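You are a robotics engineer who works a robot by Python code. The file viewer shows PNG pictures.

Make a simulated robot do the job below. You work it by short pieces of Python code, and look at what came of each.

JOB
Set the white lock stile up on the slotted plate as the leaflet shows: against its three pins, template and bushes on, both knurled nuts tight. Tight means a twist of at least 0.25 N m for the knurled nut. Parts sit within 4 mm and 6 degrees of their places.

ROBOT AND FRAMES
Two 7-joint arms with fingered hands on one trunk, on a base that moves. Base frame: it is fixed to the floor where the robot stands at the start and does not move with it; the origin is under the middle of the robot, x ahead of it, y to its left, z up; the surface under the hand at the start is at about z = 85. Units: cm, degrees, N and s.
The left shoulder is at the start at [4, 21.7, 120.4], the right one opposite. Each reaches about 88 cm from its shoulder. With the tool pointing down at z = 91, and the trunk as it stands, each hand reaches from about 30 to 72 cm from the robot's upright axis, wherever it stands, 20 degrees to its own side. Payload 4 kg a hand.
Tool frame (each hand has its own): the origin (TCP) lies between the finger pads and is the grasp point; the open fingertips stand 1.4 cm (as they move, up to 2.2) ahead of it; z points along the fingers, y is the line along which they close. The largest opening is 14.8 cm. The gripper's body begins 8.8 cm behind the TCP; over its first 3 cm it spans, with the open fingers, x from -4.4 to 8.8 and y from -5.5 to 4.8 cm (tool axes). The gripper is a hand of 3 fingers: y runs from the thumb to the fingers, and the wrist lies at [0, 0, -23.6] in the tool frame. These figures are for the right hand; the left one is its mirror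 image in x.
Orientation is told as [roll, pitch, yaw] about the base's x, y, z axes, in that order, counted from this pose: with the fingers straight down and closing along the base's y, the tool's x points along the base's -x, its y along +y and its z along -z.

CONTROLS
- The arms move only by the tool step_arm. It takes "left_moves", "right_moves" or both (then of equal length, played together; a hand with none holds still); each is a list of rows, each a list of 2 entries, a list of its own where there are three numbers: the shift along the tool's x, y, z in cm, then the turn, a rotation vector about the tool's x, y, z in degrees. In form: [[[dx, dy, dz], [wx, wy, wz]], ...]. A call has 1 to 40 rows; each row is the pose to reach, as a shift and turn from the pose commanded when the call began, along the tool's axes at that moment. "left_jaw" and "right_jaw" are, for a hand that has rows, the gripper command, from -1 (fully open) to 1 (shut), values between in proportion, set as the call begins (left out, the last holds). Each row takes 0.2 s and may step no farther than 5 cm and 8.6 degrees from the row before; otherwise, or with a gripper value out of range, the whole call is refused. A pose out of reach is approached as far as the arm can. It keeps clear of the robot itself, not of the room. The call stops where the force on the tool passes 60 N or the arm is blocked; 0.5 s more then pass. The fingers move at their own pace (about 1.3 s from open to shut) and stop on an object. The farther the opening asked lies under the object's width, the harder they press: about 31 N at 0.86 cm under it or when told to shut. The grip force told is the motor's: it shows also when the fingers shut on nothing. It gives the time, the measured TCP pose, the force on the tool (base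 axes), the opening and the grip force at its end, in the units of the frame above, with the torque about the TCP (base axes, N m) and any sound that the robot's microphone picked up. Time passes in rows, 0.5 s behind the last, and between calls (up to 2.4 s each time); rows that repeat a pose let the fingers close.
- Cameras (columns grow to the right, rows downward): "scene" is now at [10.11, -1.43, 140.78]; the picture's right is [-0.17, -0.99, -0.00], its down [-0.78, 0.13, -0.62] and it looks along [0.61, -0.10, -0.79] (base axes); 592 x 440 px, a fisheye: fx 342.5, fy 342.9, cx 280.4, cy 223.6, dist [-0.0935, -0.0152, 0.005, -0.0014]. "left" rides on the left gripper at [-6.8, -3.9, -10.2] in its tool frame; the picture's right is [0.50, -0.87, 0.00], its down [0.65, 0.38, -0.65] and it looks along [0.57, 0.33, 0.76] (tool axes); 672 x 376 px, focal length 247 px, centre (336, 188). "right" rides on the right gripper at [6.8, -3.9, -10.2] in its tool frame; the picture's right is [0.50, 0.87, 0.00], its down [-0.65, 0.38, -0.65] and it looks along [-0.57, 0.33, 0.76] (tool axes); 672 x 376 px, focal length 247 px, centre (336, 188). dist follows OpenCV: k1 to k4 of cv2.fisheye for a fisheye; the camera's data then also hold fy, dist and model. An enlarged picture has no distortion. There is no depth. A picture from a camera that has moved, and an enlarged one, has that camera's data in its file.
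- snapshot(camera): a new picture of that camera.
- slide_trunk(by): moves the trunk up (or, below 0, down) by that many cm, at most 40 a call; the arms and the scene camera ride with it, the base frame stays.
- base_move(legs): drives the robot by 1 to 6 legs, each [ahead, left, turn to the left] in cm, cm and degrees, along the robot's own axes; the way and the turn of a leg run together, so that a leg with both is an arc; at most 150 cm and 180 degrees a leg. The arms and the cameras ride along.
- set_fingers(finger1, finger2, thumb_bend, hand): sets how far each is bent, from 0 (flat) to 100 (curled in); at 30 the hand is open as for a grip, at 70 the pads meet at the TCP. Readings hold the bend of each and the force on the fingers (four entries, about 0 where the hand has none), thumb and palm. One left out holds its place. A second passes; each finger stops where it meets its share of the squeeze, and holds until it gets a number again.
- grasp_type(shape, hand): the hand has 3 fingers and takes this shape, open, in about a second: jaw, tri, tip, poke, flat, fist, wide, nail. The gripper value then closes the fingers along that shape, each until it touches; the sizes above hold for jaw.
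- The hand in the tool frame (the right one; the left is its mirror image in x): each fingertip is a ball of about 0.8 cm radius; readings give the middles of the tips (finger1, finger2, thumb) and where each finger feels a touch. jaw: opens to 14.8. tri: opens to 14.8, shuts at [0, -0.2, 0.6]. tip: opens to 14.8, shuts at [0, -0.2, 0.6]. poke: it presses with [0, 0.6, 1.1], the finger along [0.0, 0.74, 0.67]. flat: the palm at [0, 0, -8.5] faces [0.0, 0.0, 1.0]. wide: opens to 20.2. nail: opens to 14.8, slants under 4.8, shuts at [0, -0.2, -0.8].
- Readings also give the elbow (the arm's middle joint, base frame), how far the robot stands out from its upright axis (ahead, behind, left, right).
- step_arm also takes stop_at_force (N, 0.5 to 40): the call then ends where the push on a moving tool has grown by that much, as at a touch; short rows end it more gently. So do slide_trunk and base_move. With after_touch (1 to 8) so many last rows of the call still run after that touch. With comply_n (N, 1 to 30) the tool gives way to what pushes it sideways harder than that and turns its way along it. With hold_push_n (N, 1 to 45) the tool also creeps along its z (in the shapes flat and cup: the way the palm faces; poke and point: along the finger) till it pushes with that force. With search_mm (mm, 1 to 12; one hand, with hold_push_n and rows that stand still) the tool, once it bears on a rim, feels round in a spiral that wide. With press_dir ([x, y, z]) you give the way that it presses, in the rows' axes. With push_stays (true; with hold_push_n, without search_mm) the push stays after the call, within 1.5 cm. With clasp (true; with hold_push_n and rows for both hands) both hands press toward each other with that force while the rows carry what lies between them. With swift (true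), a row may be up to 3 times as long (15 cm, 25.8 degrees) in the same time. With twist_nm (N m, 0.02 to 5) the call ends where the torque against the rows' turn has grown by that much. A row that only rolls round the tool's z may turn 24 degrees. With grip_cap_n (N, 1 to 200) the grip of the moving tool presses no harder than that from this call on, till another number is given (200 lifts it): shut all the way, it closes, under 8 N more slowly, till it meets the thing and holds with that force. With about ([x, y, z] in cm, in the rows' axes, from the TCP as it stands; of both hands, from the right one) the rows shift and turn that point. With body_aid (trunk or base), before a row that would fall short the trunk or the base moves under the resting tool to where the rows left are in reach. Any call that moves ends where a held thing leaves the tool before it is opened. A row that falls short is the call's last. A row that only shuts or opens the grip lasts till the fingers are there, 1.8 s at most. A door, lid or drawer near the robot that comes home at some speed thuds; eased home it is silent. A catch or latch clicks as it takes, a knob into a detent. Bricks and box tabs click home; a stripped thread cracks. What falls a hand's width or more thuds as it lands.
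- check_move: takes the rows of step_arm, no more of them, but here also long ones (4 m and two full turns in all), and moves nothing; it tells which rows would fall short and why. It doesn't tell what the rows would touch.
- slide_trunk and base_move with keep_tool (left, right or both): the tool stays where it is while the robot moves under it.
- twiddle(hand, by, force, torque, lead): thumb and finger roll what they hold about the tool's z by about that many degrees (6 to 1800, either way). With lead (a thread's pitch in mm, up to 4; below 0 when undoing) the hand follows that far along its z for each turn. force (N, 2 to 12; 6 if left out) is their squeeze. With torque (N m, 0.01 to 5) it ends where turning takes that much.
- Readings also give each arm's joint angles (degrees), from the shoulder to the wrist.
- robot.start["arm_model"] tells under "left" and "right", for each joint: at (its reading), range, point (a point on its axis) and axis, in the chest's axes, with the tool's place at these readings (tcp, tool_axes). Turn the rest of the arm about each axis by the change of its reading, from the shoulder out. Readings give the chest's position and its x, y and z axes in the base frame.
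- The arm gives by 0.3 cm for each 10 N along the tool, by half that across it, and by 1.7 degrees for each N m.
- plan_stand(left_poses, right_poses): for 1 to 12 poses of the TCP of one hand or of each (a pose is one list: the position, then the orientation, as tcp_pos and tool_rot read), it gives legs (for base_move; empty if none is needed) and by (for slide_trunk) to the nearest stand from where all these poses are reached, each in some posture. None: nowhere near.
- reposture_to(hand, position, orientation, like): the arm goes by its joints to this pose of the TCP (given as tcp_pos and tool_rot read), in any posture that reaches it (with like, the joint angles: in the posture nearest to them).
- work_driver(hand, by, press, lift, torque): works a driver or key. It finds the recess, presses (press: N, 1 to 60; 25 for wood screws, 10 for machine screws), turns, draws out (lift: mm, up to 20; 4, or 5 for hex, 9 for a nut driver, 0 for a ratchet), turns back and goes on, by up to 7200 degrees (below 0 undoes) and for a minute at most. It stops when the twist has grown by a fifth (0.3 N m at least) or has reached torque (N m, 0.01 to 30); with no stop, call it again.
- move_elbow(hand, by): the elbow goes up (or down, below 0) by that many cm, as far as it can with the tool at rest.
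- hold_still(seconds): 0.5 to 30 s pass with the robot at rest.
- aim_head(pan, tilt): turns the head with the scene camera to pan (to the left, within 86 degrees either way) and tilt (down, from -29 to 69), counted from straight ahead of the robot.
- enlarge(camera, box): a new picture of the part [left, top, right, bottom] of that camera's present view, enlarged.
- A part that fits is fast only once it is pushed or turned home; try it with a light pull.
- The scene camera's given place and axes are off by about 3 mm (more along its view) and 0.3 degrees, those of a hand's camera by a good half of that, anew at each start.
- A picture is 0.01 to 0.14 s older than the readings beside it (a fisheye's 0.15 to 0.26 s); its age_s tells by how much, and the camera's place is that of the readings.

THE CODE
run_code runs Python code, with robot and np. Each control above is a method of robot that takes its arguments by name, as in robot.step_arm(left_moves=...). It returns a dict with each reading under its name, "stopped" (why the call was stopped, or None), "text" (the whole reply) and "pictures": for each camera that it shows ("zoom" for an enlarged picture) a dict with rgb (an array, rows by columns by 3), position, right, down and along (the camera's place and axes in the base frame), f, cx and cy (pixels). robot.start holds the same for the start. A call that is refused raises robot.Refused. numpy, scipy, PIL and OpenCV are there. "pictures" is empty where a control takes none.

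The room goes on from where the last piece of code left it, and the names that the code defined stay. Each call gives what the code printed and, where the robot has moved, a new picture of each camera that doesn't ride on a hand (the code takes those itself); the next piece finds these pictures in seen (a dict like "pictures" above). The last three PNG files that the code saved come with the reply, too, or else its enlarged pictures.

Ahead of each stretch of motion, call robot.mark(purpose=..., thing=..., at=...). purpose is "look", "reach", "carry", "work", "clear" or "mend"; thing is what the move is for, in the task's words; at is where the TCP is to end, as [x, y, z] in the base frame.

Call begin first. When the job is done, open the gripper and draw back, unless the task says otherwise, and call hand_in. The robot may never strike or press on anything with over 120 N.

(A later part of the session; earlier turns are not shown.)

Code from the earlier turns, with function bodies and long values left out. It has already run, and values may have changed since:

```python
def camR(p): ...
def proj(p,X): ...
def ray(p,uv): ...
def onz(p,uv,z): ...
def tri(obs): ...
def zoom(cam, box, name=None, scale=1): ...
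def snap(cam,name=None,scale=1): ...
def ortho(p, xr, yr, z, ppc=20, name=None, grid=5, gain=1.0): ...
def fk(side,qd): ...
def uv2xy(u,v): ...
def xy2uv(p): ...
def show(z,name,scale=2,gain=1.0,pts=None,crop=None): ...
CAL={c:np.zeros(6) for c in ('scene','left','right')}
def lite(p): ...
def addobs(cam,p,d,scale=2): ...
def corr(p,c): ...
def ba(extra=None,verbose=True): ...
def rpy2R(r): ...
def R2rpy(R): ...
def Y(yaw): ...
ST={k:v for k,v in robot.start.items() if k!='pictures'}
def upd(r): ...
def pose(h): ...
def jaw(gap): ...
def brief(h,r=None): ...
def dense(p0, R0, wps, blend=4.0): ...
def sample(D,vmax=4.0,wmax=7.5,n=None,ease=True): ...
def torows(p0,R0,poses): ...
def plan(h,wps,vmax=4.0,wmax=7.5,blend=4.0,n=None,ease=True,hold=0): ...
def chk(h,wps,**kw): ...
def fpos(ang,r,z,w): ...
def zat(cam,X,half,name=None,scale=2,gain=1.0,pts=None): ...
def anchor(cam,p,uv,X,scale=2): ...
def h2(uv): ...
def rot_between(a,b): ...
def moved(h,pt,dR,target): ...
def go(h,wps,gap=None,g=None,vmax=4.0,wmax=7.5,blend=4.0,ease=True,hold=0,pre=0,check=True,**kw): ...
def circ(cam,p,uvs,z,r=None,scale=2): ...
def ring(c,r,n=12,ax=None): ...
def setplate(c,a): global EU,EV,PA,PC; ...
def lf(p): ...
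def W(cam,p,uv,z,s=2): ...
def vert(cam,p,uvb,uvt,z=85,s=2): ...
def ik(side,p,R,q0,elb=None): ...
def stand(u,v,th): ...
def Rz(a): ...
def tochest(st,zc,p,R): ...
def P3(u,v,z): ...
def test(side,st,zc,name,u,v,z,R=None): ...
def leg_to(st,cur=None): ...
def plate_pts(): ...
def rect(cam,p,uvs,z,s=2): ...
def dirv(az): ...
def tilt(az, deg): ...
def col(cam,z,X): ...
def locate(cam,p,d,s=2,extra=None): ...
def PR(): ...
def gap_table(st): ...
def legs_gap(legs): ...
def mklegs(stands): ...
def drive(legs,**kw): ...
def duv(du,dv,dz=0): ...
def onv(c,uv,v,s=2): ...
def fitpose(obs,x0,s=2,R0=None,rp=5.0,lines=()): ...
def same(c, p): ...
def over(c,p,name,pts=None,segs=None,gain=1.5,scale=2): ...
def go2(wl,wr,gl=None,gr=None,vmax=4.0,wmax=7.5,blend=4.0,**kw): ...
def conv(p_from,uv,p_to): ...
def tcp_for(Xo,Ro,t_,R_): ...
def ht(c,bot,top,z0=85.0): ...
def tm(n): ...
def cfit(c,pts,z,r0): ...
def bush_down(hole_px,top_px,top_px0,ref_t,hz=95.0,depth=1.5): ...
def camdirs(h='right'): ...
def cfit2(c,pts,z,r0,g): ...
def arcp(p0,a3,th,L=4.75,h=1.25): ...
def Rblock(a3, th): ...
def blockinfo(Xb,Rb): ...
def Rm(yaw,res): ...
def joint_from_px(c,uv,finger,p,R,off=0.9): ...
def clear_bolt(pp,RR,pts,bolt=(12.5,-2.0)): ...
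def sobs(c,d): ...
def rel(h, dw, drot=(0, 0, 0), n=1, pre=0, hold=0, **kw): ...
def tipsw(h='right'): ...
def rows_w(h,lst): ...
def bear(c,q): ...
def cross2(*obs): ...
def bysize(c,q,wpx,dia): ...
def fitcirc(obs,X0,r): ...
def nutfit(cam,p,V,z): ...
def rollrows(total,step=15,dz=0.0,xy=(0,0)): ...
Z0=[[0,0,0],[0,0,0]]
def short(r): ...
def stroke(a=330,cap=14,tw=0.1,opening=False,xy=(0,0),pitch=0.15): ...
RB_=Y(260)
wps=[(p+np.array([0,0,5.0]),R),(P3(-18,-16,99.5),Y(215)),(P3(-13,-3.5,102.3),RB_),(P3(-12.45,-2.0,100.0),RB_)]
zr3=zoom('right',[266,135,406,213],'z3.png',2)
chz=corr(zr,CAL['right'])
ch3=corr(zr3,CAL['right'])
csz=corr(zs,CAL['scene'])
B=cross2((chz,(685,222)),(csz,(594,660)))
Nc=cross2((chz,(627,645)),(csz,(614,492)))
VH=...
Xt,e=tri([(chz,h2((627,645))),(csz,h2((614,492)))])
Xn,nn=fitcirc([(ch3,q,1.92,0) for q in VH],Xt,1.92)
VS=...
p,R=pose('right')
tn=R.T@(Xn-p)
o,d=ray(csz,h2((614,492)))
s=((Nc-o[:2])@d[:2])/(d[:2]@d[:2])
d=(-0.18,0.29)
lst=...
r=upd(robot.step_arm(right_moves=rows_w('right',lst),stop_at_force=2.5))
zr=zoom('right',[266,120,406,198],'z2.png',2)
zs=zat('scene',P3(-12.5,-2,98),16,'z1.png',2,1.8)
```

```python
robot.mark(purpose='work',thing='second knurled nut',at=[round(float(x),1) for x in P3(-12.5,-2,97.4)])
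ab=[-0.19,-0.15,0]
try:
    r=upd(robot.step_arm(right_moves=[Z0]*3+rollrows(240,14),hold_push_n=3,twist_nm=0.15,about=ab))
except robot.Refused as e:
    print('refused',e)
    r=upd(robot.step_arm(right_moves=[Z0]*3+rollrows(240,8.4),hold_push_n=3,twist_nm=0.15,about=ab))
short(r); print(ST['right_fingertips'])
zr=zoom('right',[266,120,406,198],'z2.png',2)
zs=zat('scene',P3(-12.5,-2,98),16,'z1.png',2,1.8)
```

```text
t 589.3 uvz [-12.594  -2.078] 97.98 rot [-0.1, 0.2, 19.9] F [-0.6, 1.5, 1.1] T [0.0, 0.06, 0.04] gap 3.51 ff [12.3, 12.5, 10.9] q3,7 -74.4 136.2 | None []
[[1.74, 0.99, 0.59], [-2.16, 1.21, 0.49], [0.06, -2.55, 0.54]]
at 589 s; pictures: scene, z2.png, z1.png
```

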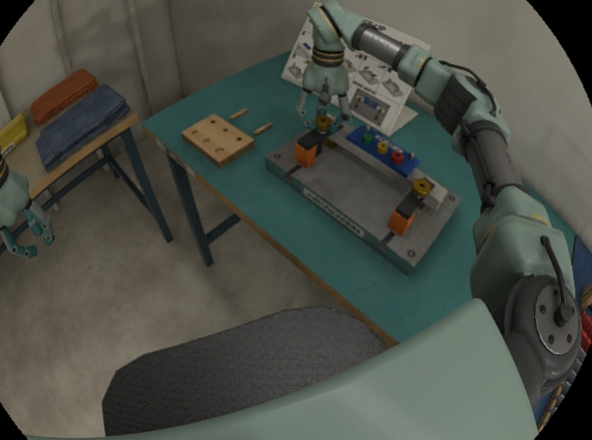

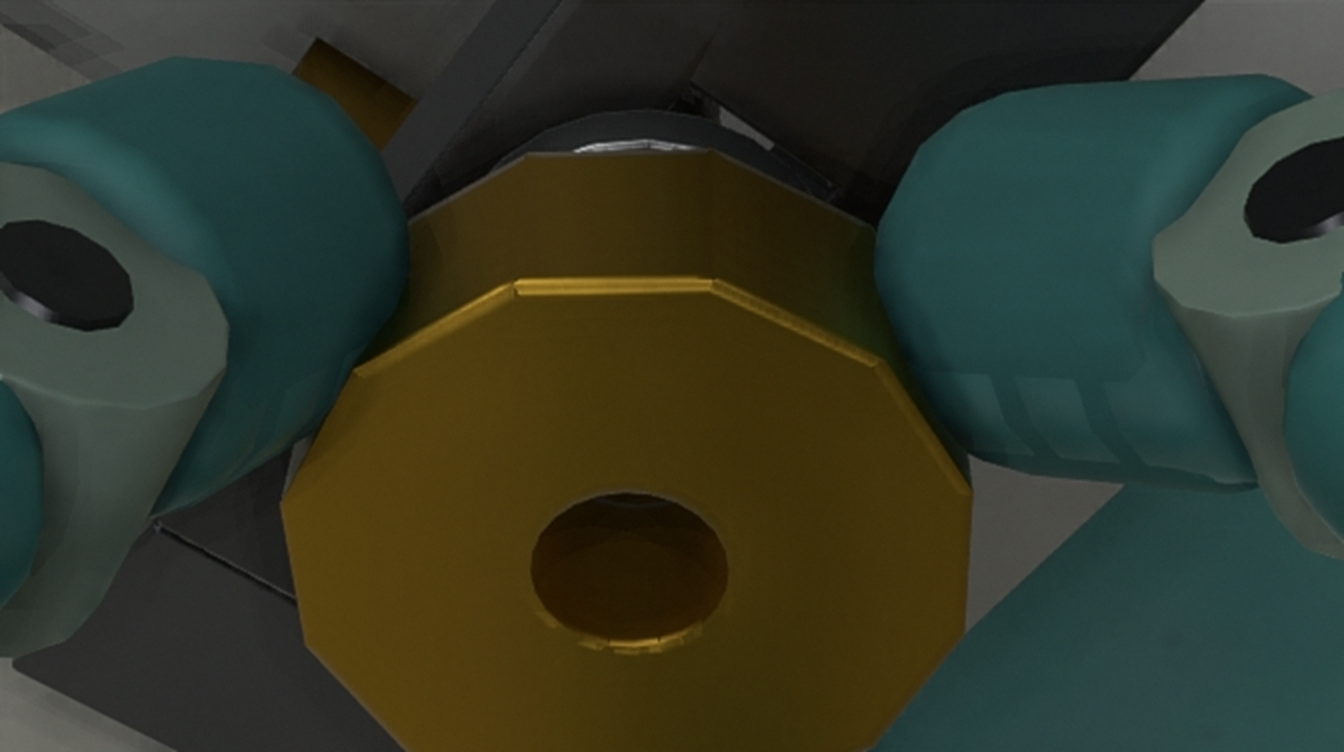

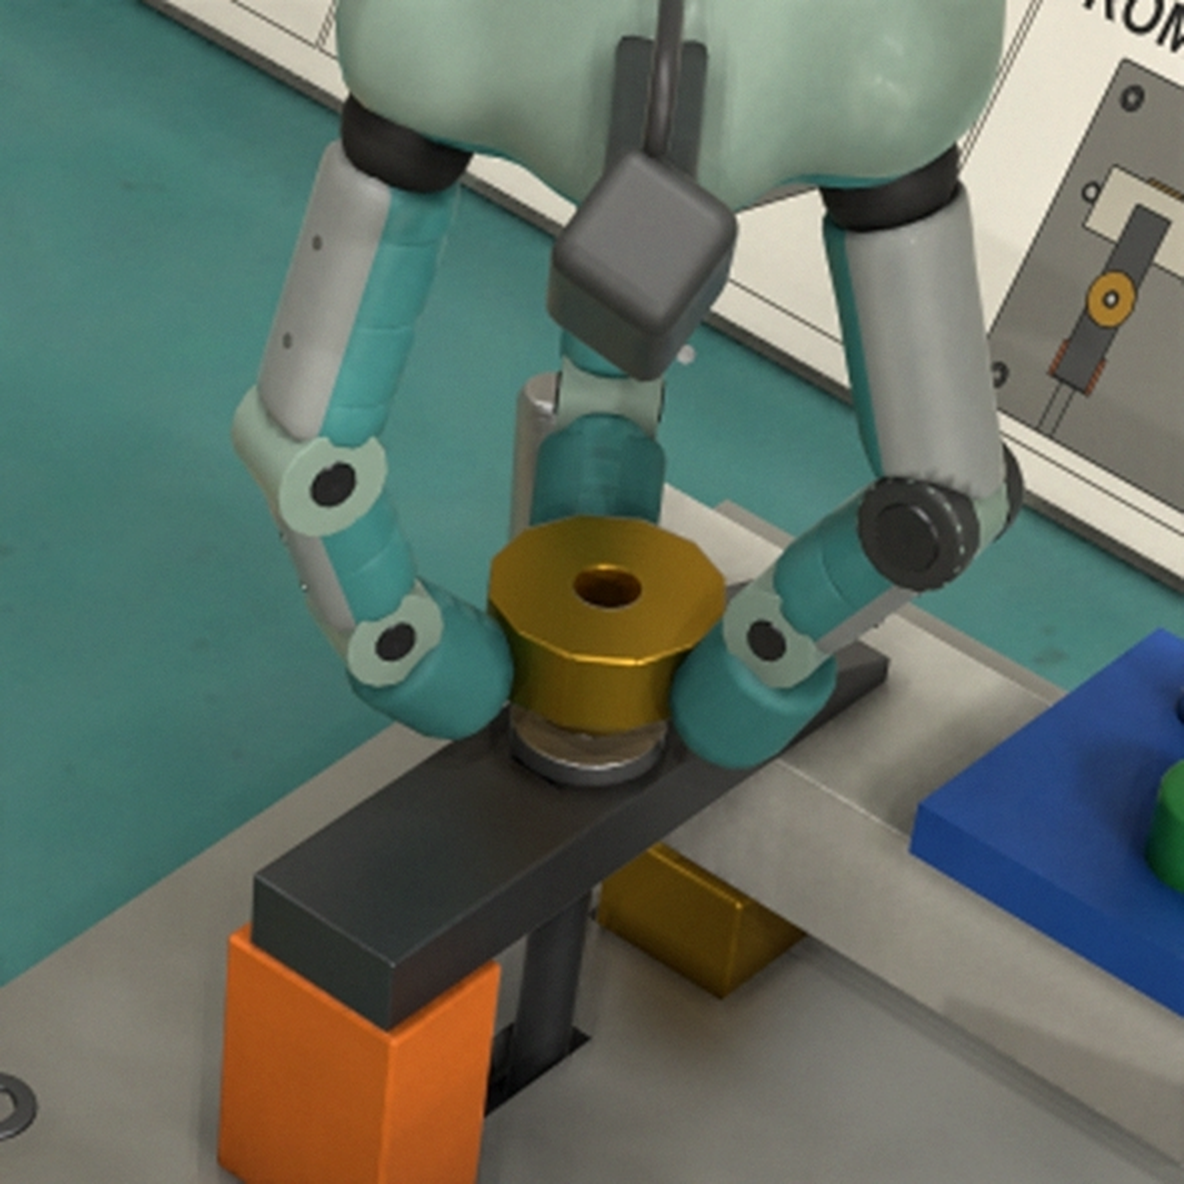

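```python
def stroke2(a=300,b=None,cap=16,tw=0.1,xy=(0,0),pitch=0.15):
    b=a if b is None else b
    rows=[Z0]+[[[xy[0],xy[1],0],w] for s,w in rollrows(-a,23.6)]
    if xy!=(0,0): rows=[Z0,[[xy[0],xy[1],0],[0,0,0]]]+rows[1:]
    r=upd(robot.step_arm(right_moves=rows,right_jaw=jaw(4.8))); short(r)
    r=upd(robot.step_arm(right_moves=[Z0],right_jaw=1,grip_cap_n=cap)); short(r)
    r=upd(robot.step_arm(right_moves=rollrows(b,20,dz=pitch*b/360),twist_nm=tw)); short(r); print('   ',ST['right_fingertips'])
    return r
r=stroke2(xy=(-0.2,-0.15))
if r['stopped'] is None and np.linalg.norm(ST['right_ft_force'])<5: r=stroke2()
zr=zoom('right',[266,120,406,198],'z2.png',2)
zs=zat('scene',P3(-12.5,-2,98),16,'z1.png',2,1.8)
```

```text
t 593.6 uvz [-12.543  -1.905] 97.88 rot [-0.4, 0.1, -39.6] F [0.6, 0.0, 0.2] T [-0.01, 0.03, 0.01] gap 4.8 ff [0.0, 0.0, 0.0] q3,7 -110.2 -152.5 | None []
  t 595.6 uvz [-12.534  -1.825] 97.67 rot [-0.5, 0.3, -39.9] F [-1.0, 1.2, -0.9] T [-0.01, 0.05, 0.02] gap 3.44 ff [9.7, 8.5, 9.3] q3,7 -110.2 -152.3 | None []
  t 599.3 uvz [-12.375  -1.76 ] 97.76 rot [-0.3, 0.5, 20.1] F [-0.5, -0.4, -0.4] T [-0.01, 0.01, 0.04] gap 3.44 ff [10.3, 9.3, 9.6] q3,7 -75.7 136.4 | None []
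    [[1.97, 1.22, 0.55], [-2.02, 1.1, 0.52], [-0.09, -2.57, 0.47]]
  t 603.5 uvz [-12.484  -1.744] 97.71 rot [-0.3, -0.2, -39.6] F [1.0, 0.1, 0.2] T [0.0, -0.01, 0.01] gap 4.81 ff [0.0, 0.0, 0.0] q3,7 -110.8 -152.3 | None []
  t 604.7 uvz [-12.508  -1.759] 97.74 rot [-0.3, -0.2, -39.9] F [0.5, -1.1, 0.0] T [-0.01, -0.03, -0.01] gap 3.53 ff [1.4, 1.3, 1.2] q3,7 -110.8 -152.2 | None []
  t 608.4 uvz [-12.486  -1.754] 97.73 rot [-0.2, 0.4, 19.8] F [-0.6, 0.9, 0.0] T [0.05, 0.01, 0.02] gap 3.47 ff [11.2, 10.3, 10.3] q3,7 -76.0 136.7 | None []
    [[2.15, 1.21, 0.46], [-1.81, 1.07, 0.5], [0.1, -2.44, 0.44]]
at 608 s; pictures: scene, z2.png, z1.png
```

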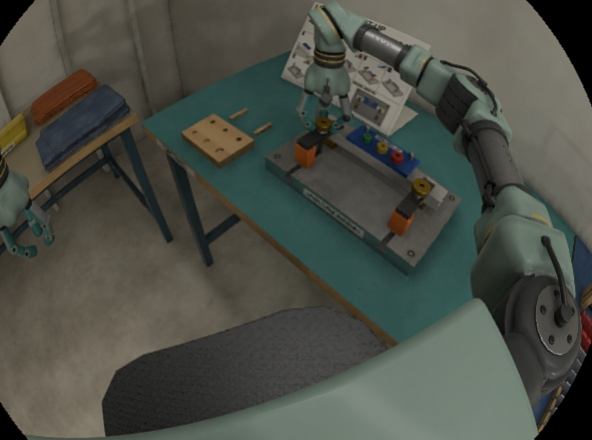

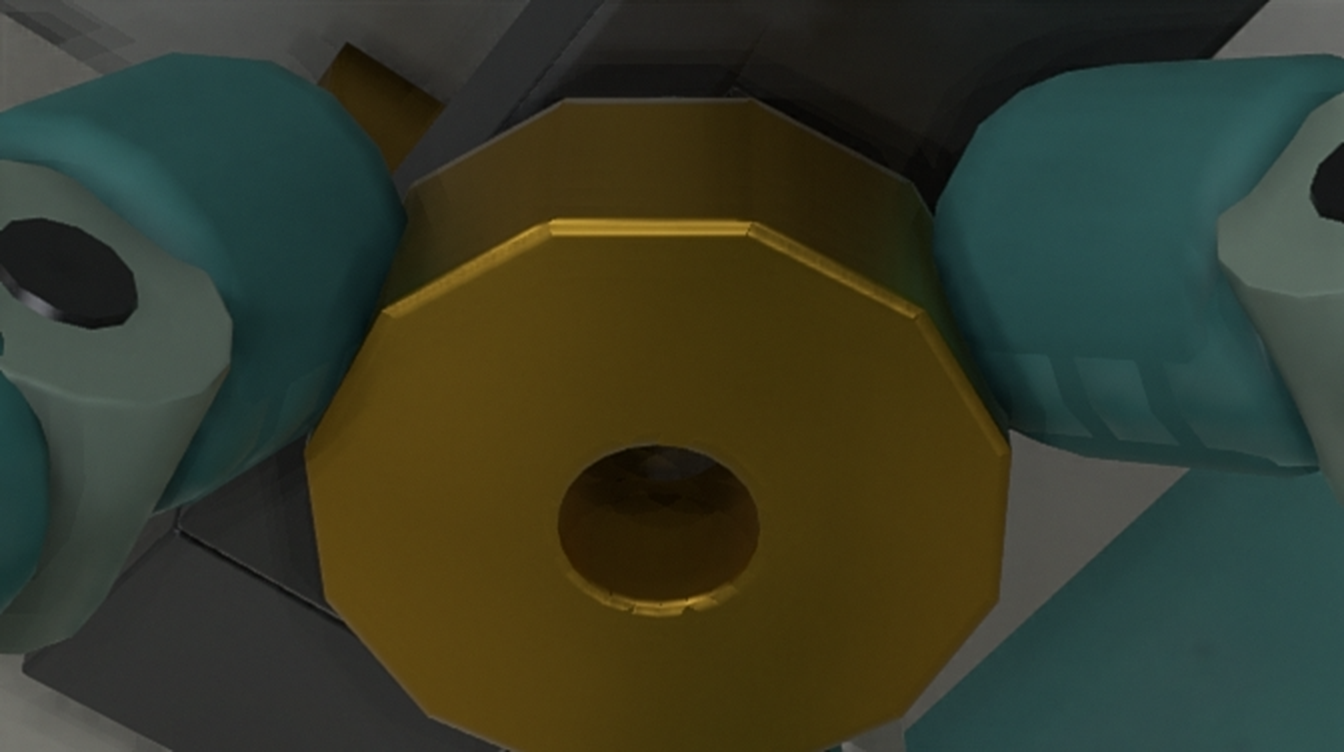

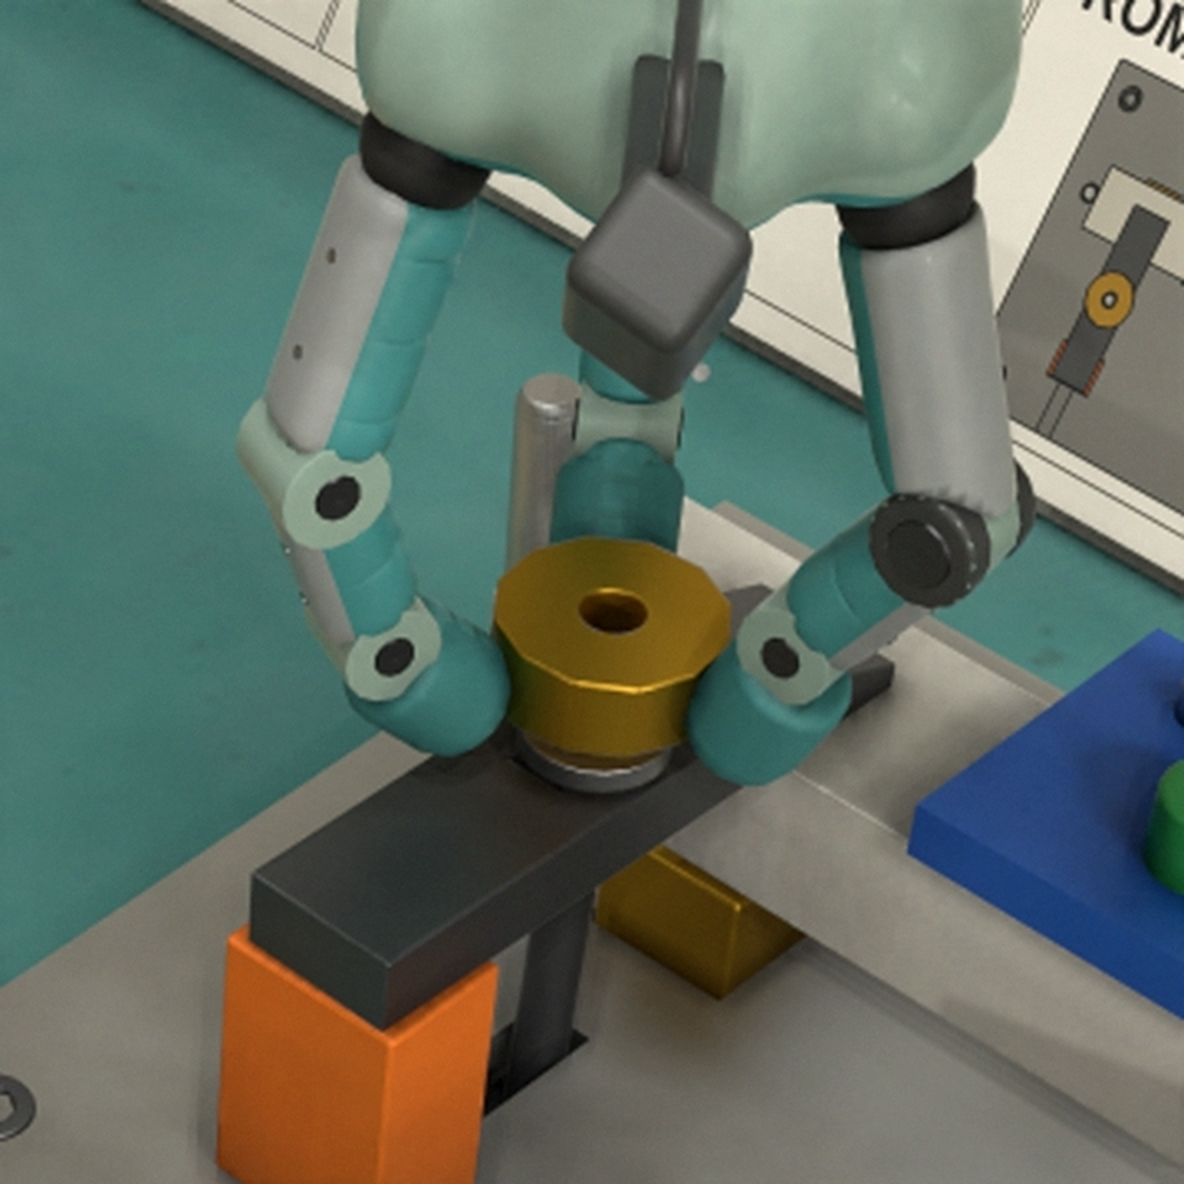

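```python
p,R=pose('right'); sh=R.T@(PR()@np.array([-0.08,-0.16,0]))
r=stroke2(xy=(float(sh[0]),float(sh[1])))
if r['stopped'] is None and np.linalg.norm(ST['right_ft_force'])<5 and abs(ST['right_wrist_torque'][2])<0.08: r=stroke2(pitch=0.12)
zr=zoom('right',[266,120,406,198],'z2.png',2)
zs=zat('scene',P3(-12.5,-2,98),16,'z1.png',2,1.8)
```

```text
t 612.6 uvz [-12.587  -2.049] 97.76 rot [-0.4, -0.2, -39.5] F [-0.1, 0.5, 0.1] T [0.02, -0.02, -0.02] gap 4.82 ff [0.0, 0.0, 0.0] q3,7 -110.9 -152.2 | None []
  t 614.2 uvz [-12.534  -2.041] 97.57 rot [-0.6, -0.2, -39.9] F [-1.1, -0.6, -0.1] T [0.0, 0.0, 0.0] gap 3.32 ff [10.2, 9.9, 10.8] q3,7 -110.8 -152.0 | None []
  t 617.8 uvz [-12.602  -1.983] 97.49 rot [-0.4, 0.4, 19.9] F [-0.6, -1.2, -0.3] T [-0.02, 0.02, 0.06] gap 3.39 ff [15.1, 13.9, 14.3] q3,7 -76.2 137.1 | None []
    [[1.97, 1.29, 0.41], [-2.02, 1.28, 0.45], [-0.01, -2.2, 0.51]]
  t 622.0 uvz [-12.545  -1.956] 97.5 rot [-0.3, 0.0, -39.6] F [-0.8, -0.4, 0.3] T [-0.01, -0.01, 0.02] gap 4.84 ff [0.0, 0.0, 0.1] q3,7 -110.9 -152.2 | None []
  t 623.2 uvz [-12.602  -1.85 ] 97.48 rot [-0.5, -0.1, -39.7] F [-0.2, 0.4, 0.2] T [0.0, 0.01, 0.02] gap 3.37 ff [9.0, 7.7, 9.1] q3,7 -110.8 -152.1 | None []
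  t 626.8 uvz [-12.727  -1.902] 97.32 rot [-0.1, 0.2, 20.0] F [0.1, 1.2, 0.5] T [0.01, -0.01, 0.04] gap 3.38 ff [12.1, 11.6, 11.4] q3,7 -77.3 137.8 | None []
    [[2.01, 1.22, 0.63], [-1.96, 1.21, 0.42], [-0.07, -2.4, 0.56]]
at 627 s; pictures: scene, z2.png, z1.png
```

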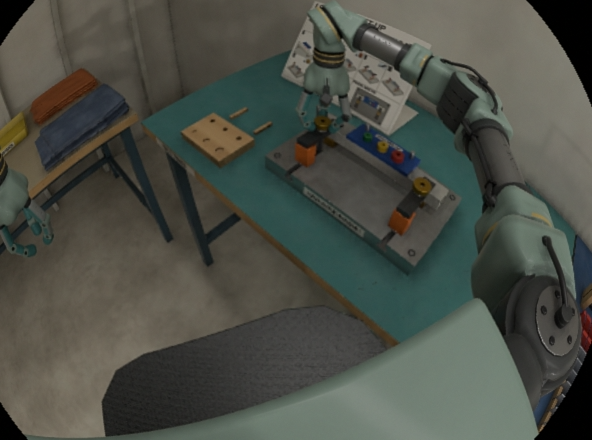

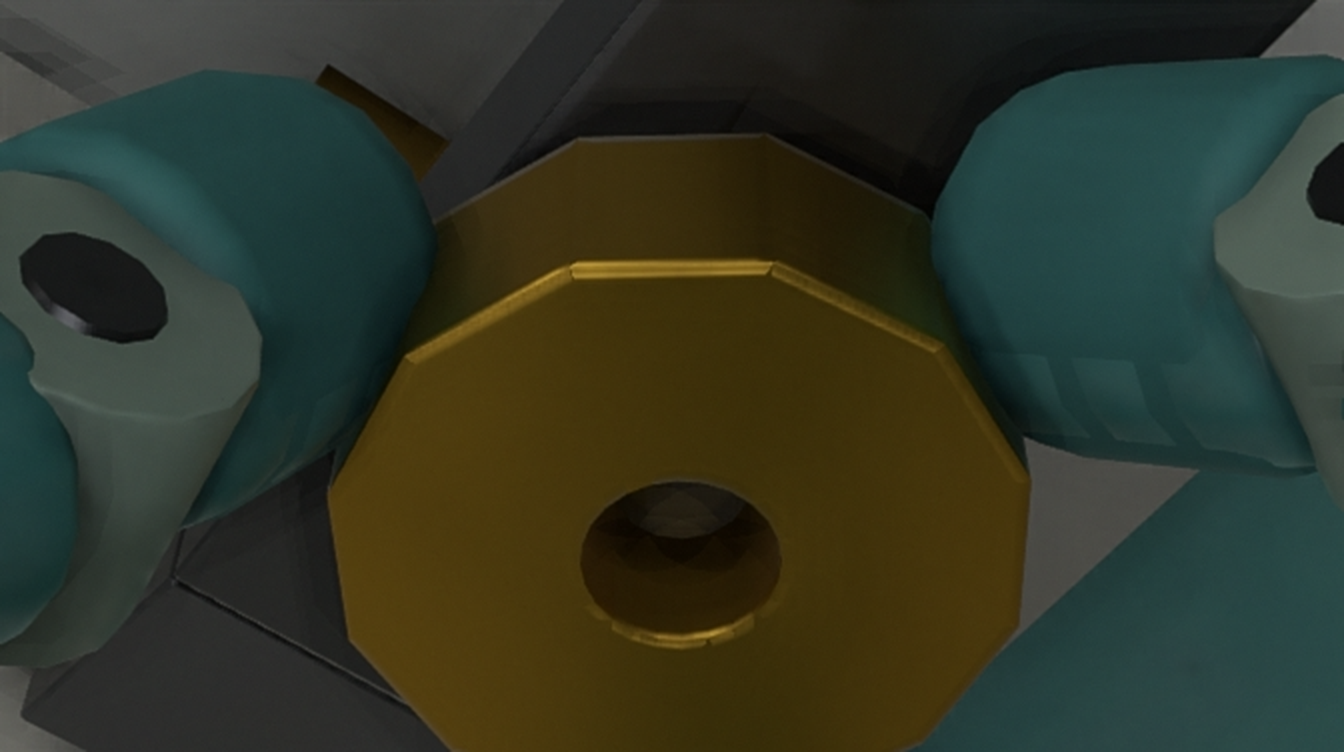

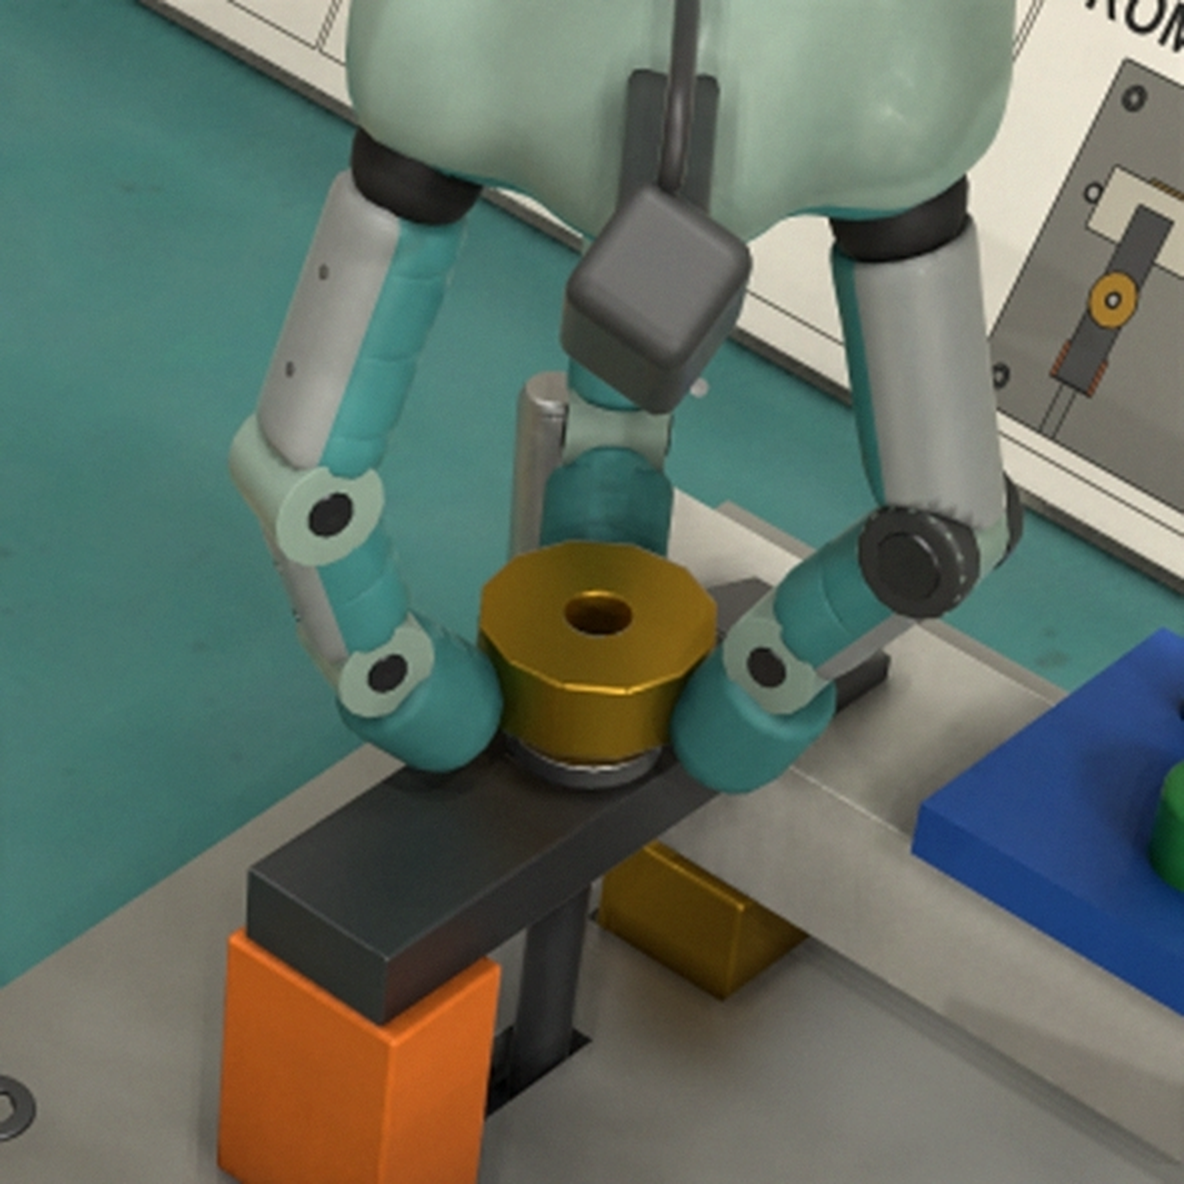

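```python
r=upd(robot.step_arm(right_moves=[Z0]+rollrows(-180,23),right_jaw=jaw(4.8))); short(r)
r=upd(robot.step_arm(right_moves=[Z0]*2,right_jaw=1,grip_cap_n=30)); short(r)
r=upd(robot.step_arm(right_moves=rollrows(165,10),twist_nm=0.12)); short(r)
if r['stopped'] is not None:
    T0=ST['right_wrist_torque'][2]
    r=upd(robot.step_arm(right_moves=rollrows(42,2.5),twist_nm=float(np.clip(0.47-T0,0.1,0.55)))); short(r)
zr=zoom('right',[266,120,406,198],'z2.png',2)
zs=zat('scene',P3(-12.5,-2,98),16,'z1.png',2,1.8)
```

```text
t 629.9 uvz [-12.752  -1.876] 97.35 rot [0.5, -0.5, -159.9] F [0.5, -0.9, 0.3] T [-0.03, 0.02, 0.01] gap 4.84 ff [0.0, 0.0, 0.0] q3,7 -101.5 -34.2 | None []
  t 631.4 uvz [-12.769  -1.862] 97.27 rot [0.6, -0.3, -160.2] F [-0.8, 0.2, 0.0] T [0.01, 0.0, 0.02] gap 3.38 ff [25.9, 25.0, 26.4] q3,7 -101.4 -33.9 | None []
  t 633.4 uvz [-12.582  -1.854] 97.32 rot [0.5, 0.1, 148.6] F [0.0, -2.7, 0.3] T [-0.02, -0.02, 0.08] gap 3.38 ff [28.2, 27.5, 26.6] q3,7 -96.5 15.9 | stopped in row 6 (right hand): the torque grew by the amount asked; the commanded pose is now the measured one []
  t 639.2 uvz [-12.427  -1.891] 97.38 rot [0.4, 0.3, 107.5] F [0.4, -2.9, 0.0] T [-0.04, 0.06, 0.45] gap 3.44 ff [29.4, 28.5, 28.5] q3,7 -91.9 56.2 | None []
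at 639 s; pictures: scene, z2.png, z1.png
```

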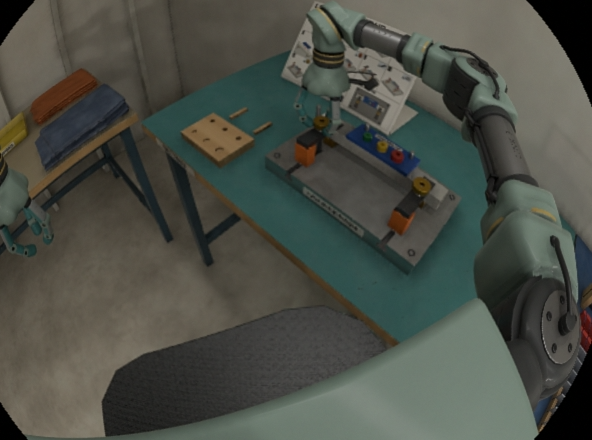

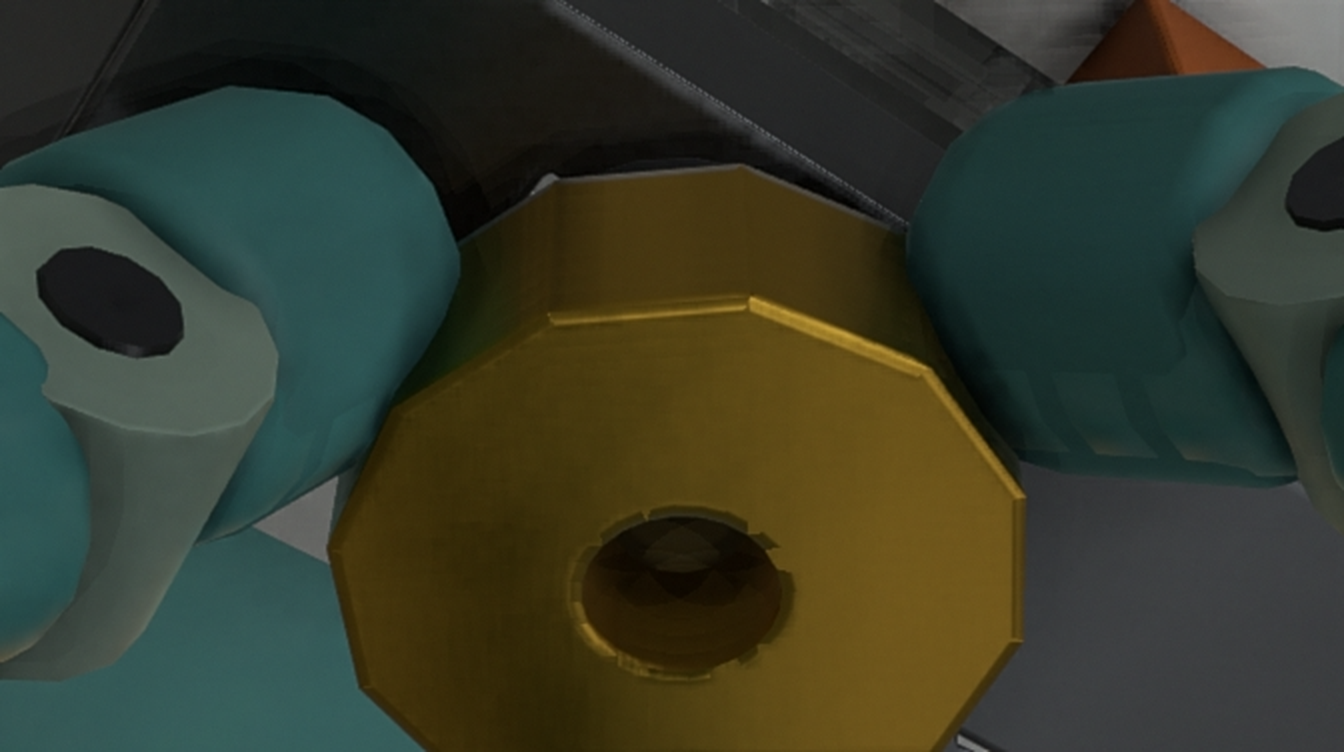

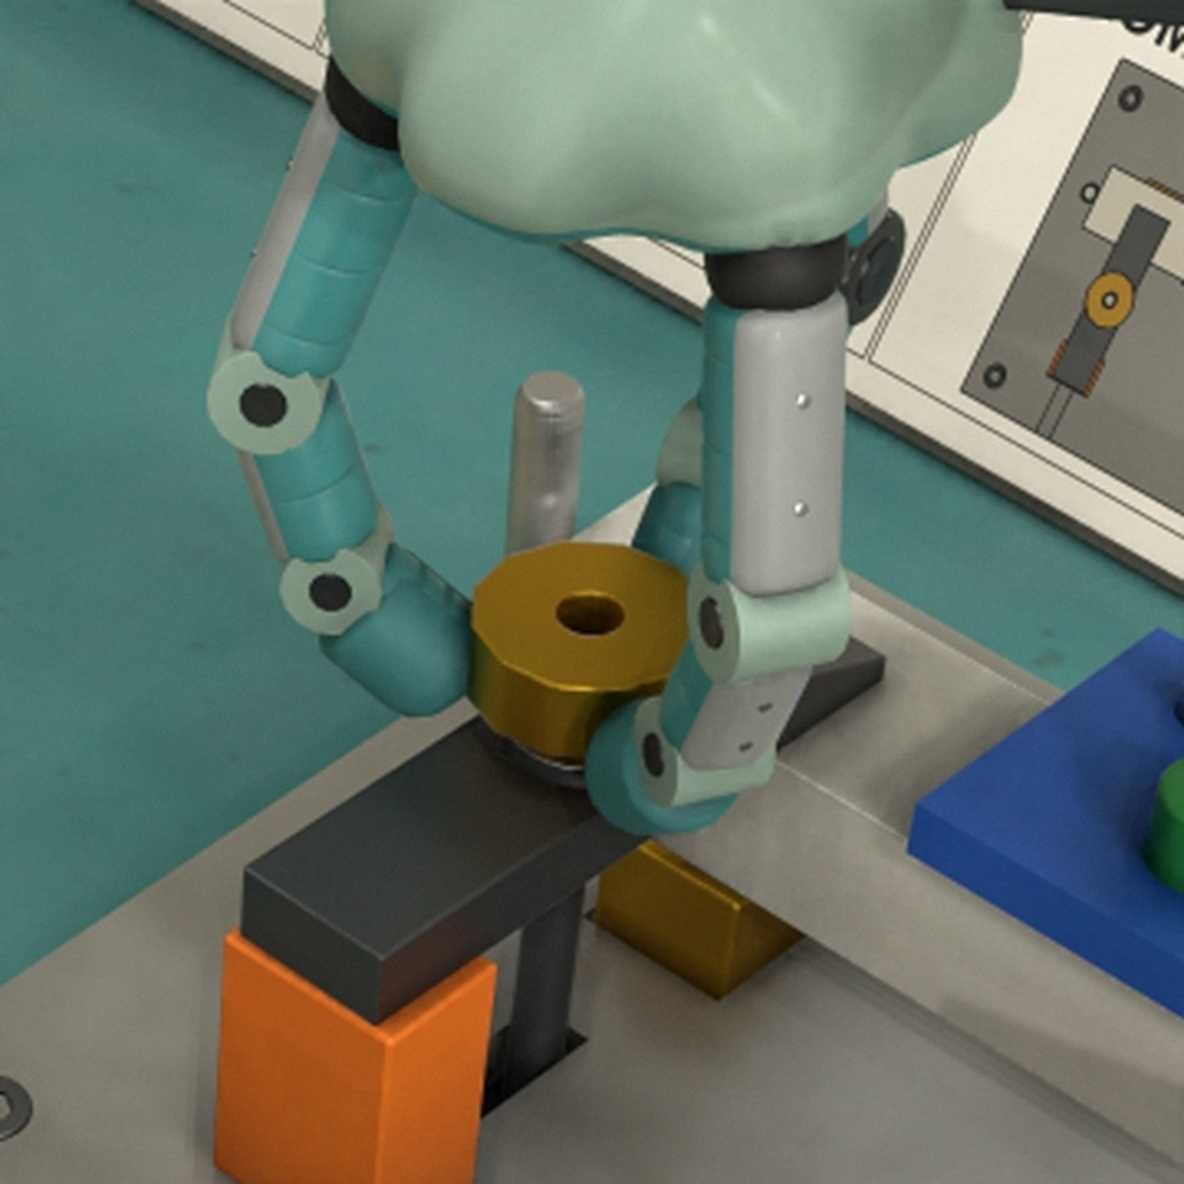

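```python
r=upd(robot.step_arm(right_moves=rollrows(6,2.0)+[rollrows(6,2.0)[-1]],twist_nm=0.15)); short(r)
for n,q in dict(HL=(246,868),HR=(382,960)).items(): print(n,W('scene',zs,q,95.4))
print('heel',W('scene',zs,(227,933),94),W('scene',zs,(386,1041),94),W('scene',zs,(496,965),94),'nut',W('scene',zs,(590,613),97.65))
```

```text
t 640.1 uvz [-12.417  -1.894] 97.38 rot [0.7, 0.3, 101.6] F [-0.5, -2.2, -0.3] T [-0.03, 0.02, 0.44] gap 3.44 ff [28.7, 28.8, 28.4] q3,7 -91.2 61.5 | None []
HL [-14.14  -8.01  95.4 ]
HR [-11.2   -8.08  95.4 ]
heel [-14.39  -8.1   94.  ] [-10.91  -8.17  94.  ] [-10.87  -5.62  94.  ] nut [-12.72  -1.8   97.65]
at 640 s; pictures: scene
```

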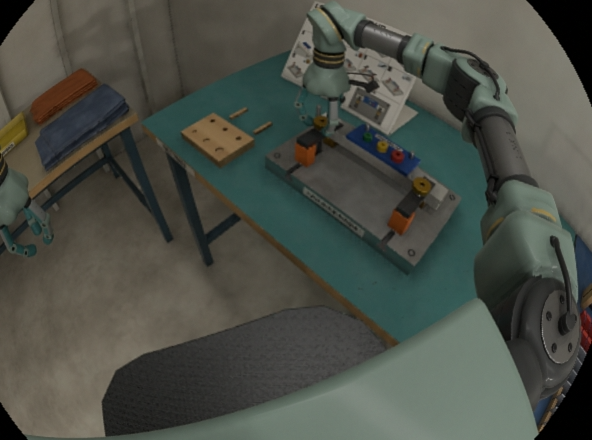

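```python
zr_b=zoom('right',[266,120,406,198],'z2.png',2)
zs_b=zat('scene',P3(-12.5,-2,98),16,'z1.png',2,1.8)
cr=snap('right','r.png',2)
print(ST['right_fingertips'],ST['right_touch'])
```

```text
[[1.93, 1.14, 0.56], [-2.14, 1.22, 0.51], [-0.01, -2.18, 0.51]] [[1.54, 1.0, 0.49], [-1.63, 0.96, 0.54], [-0.06, -1.84, 0.52]]
at 640 s; pictures: z2.png, z1.png, r.png
```

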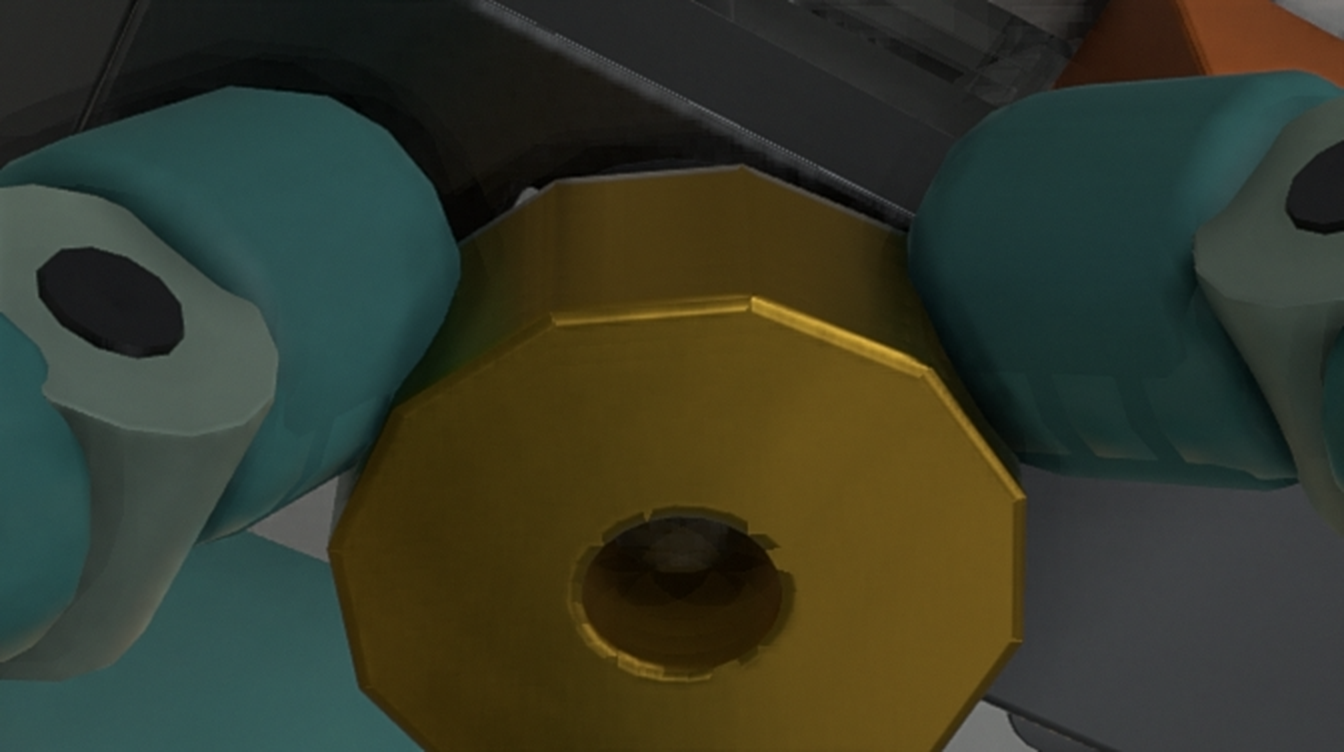

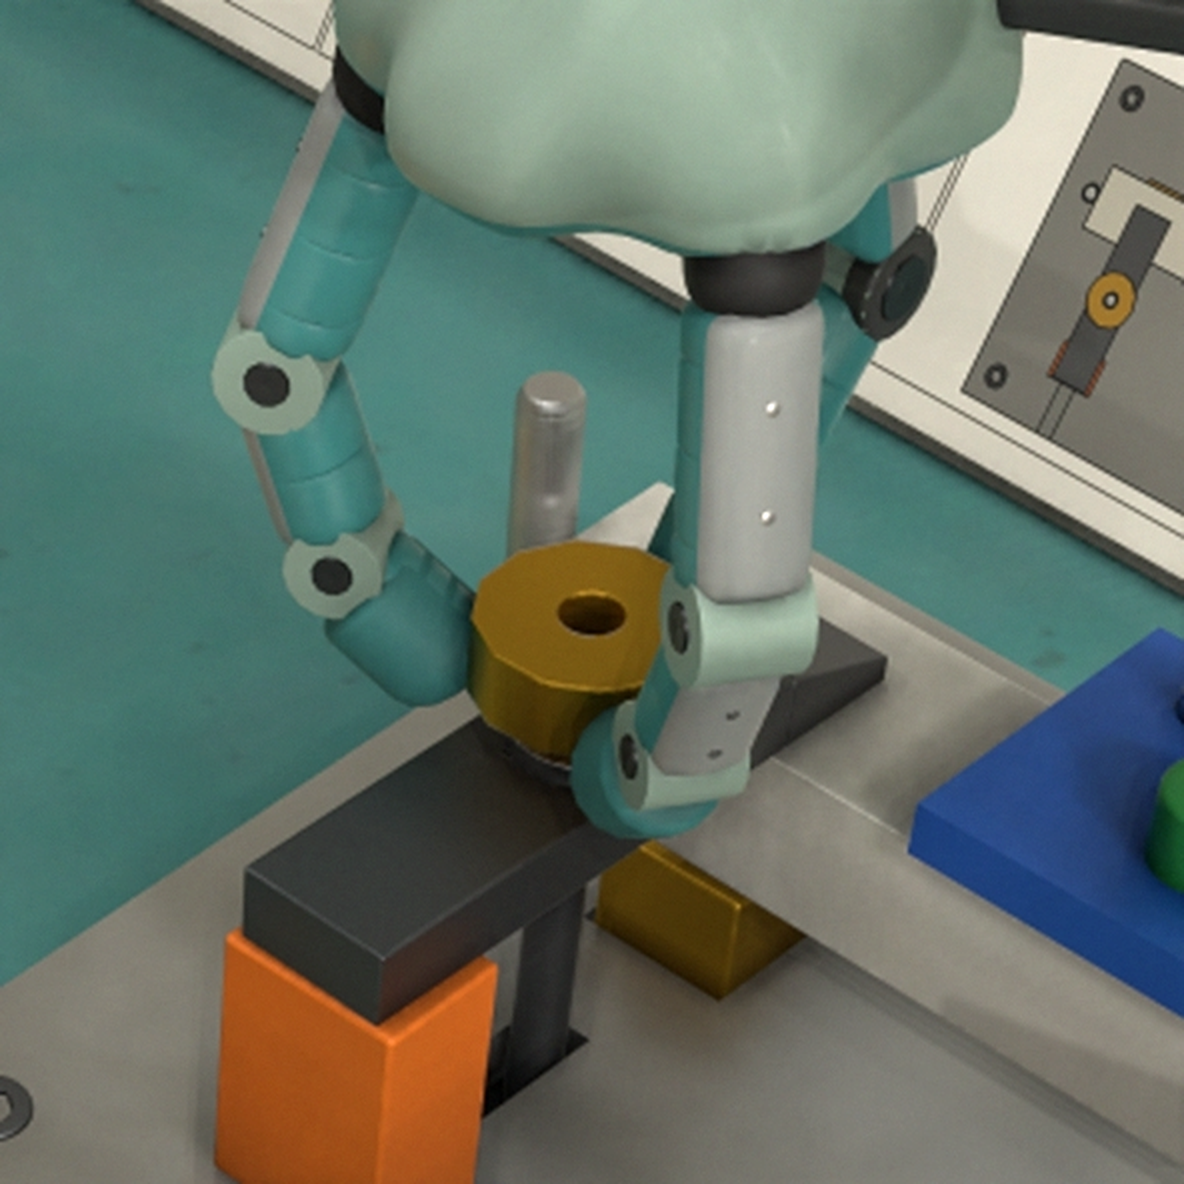

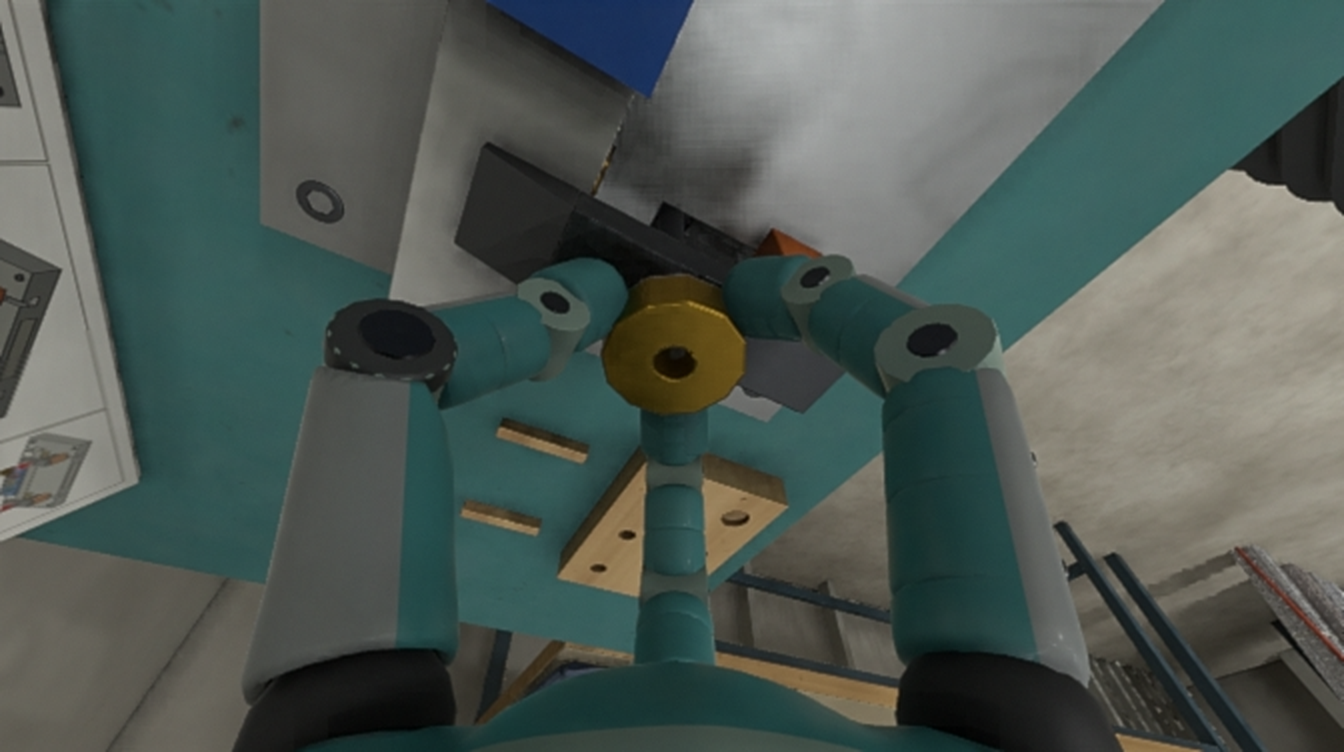

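```python
r=upd(robot.step_arm(right_moves=rollrows(18,2.0),twist_nm=0.12)); short(r)
zr_b=zoom('right',[266,120,406,198],'z2.png',2)
zs_b=zat('scene',P3(-12.5,-2,96),16,'z1.png',2,1.8)
```

```text
t 642.4 uvz [-12.439  -1.899] 97.37 rot [0.6, 0.6, 90.6] F [0.3, -3.8, -0.1] T [0.02, 0.0, 0.4] gap 3.44 ff [29.2, 27.9, 28.8] q3,7 -90.0 71.7 | stopped in row 7 (right hand): the torque grew by the amount asked; the commanded pose is now the measured one []
at 642 s; pictures: scene, z2.png, z1.png
```

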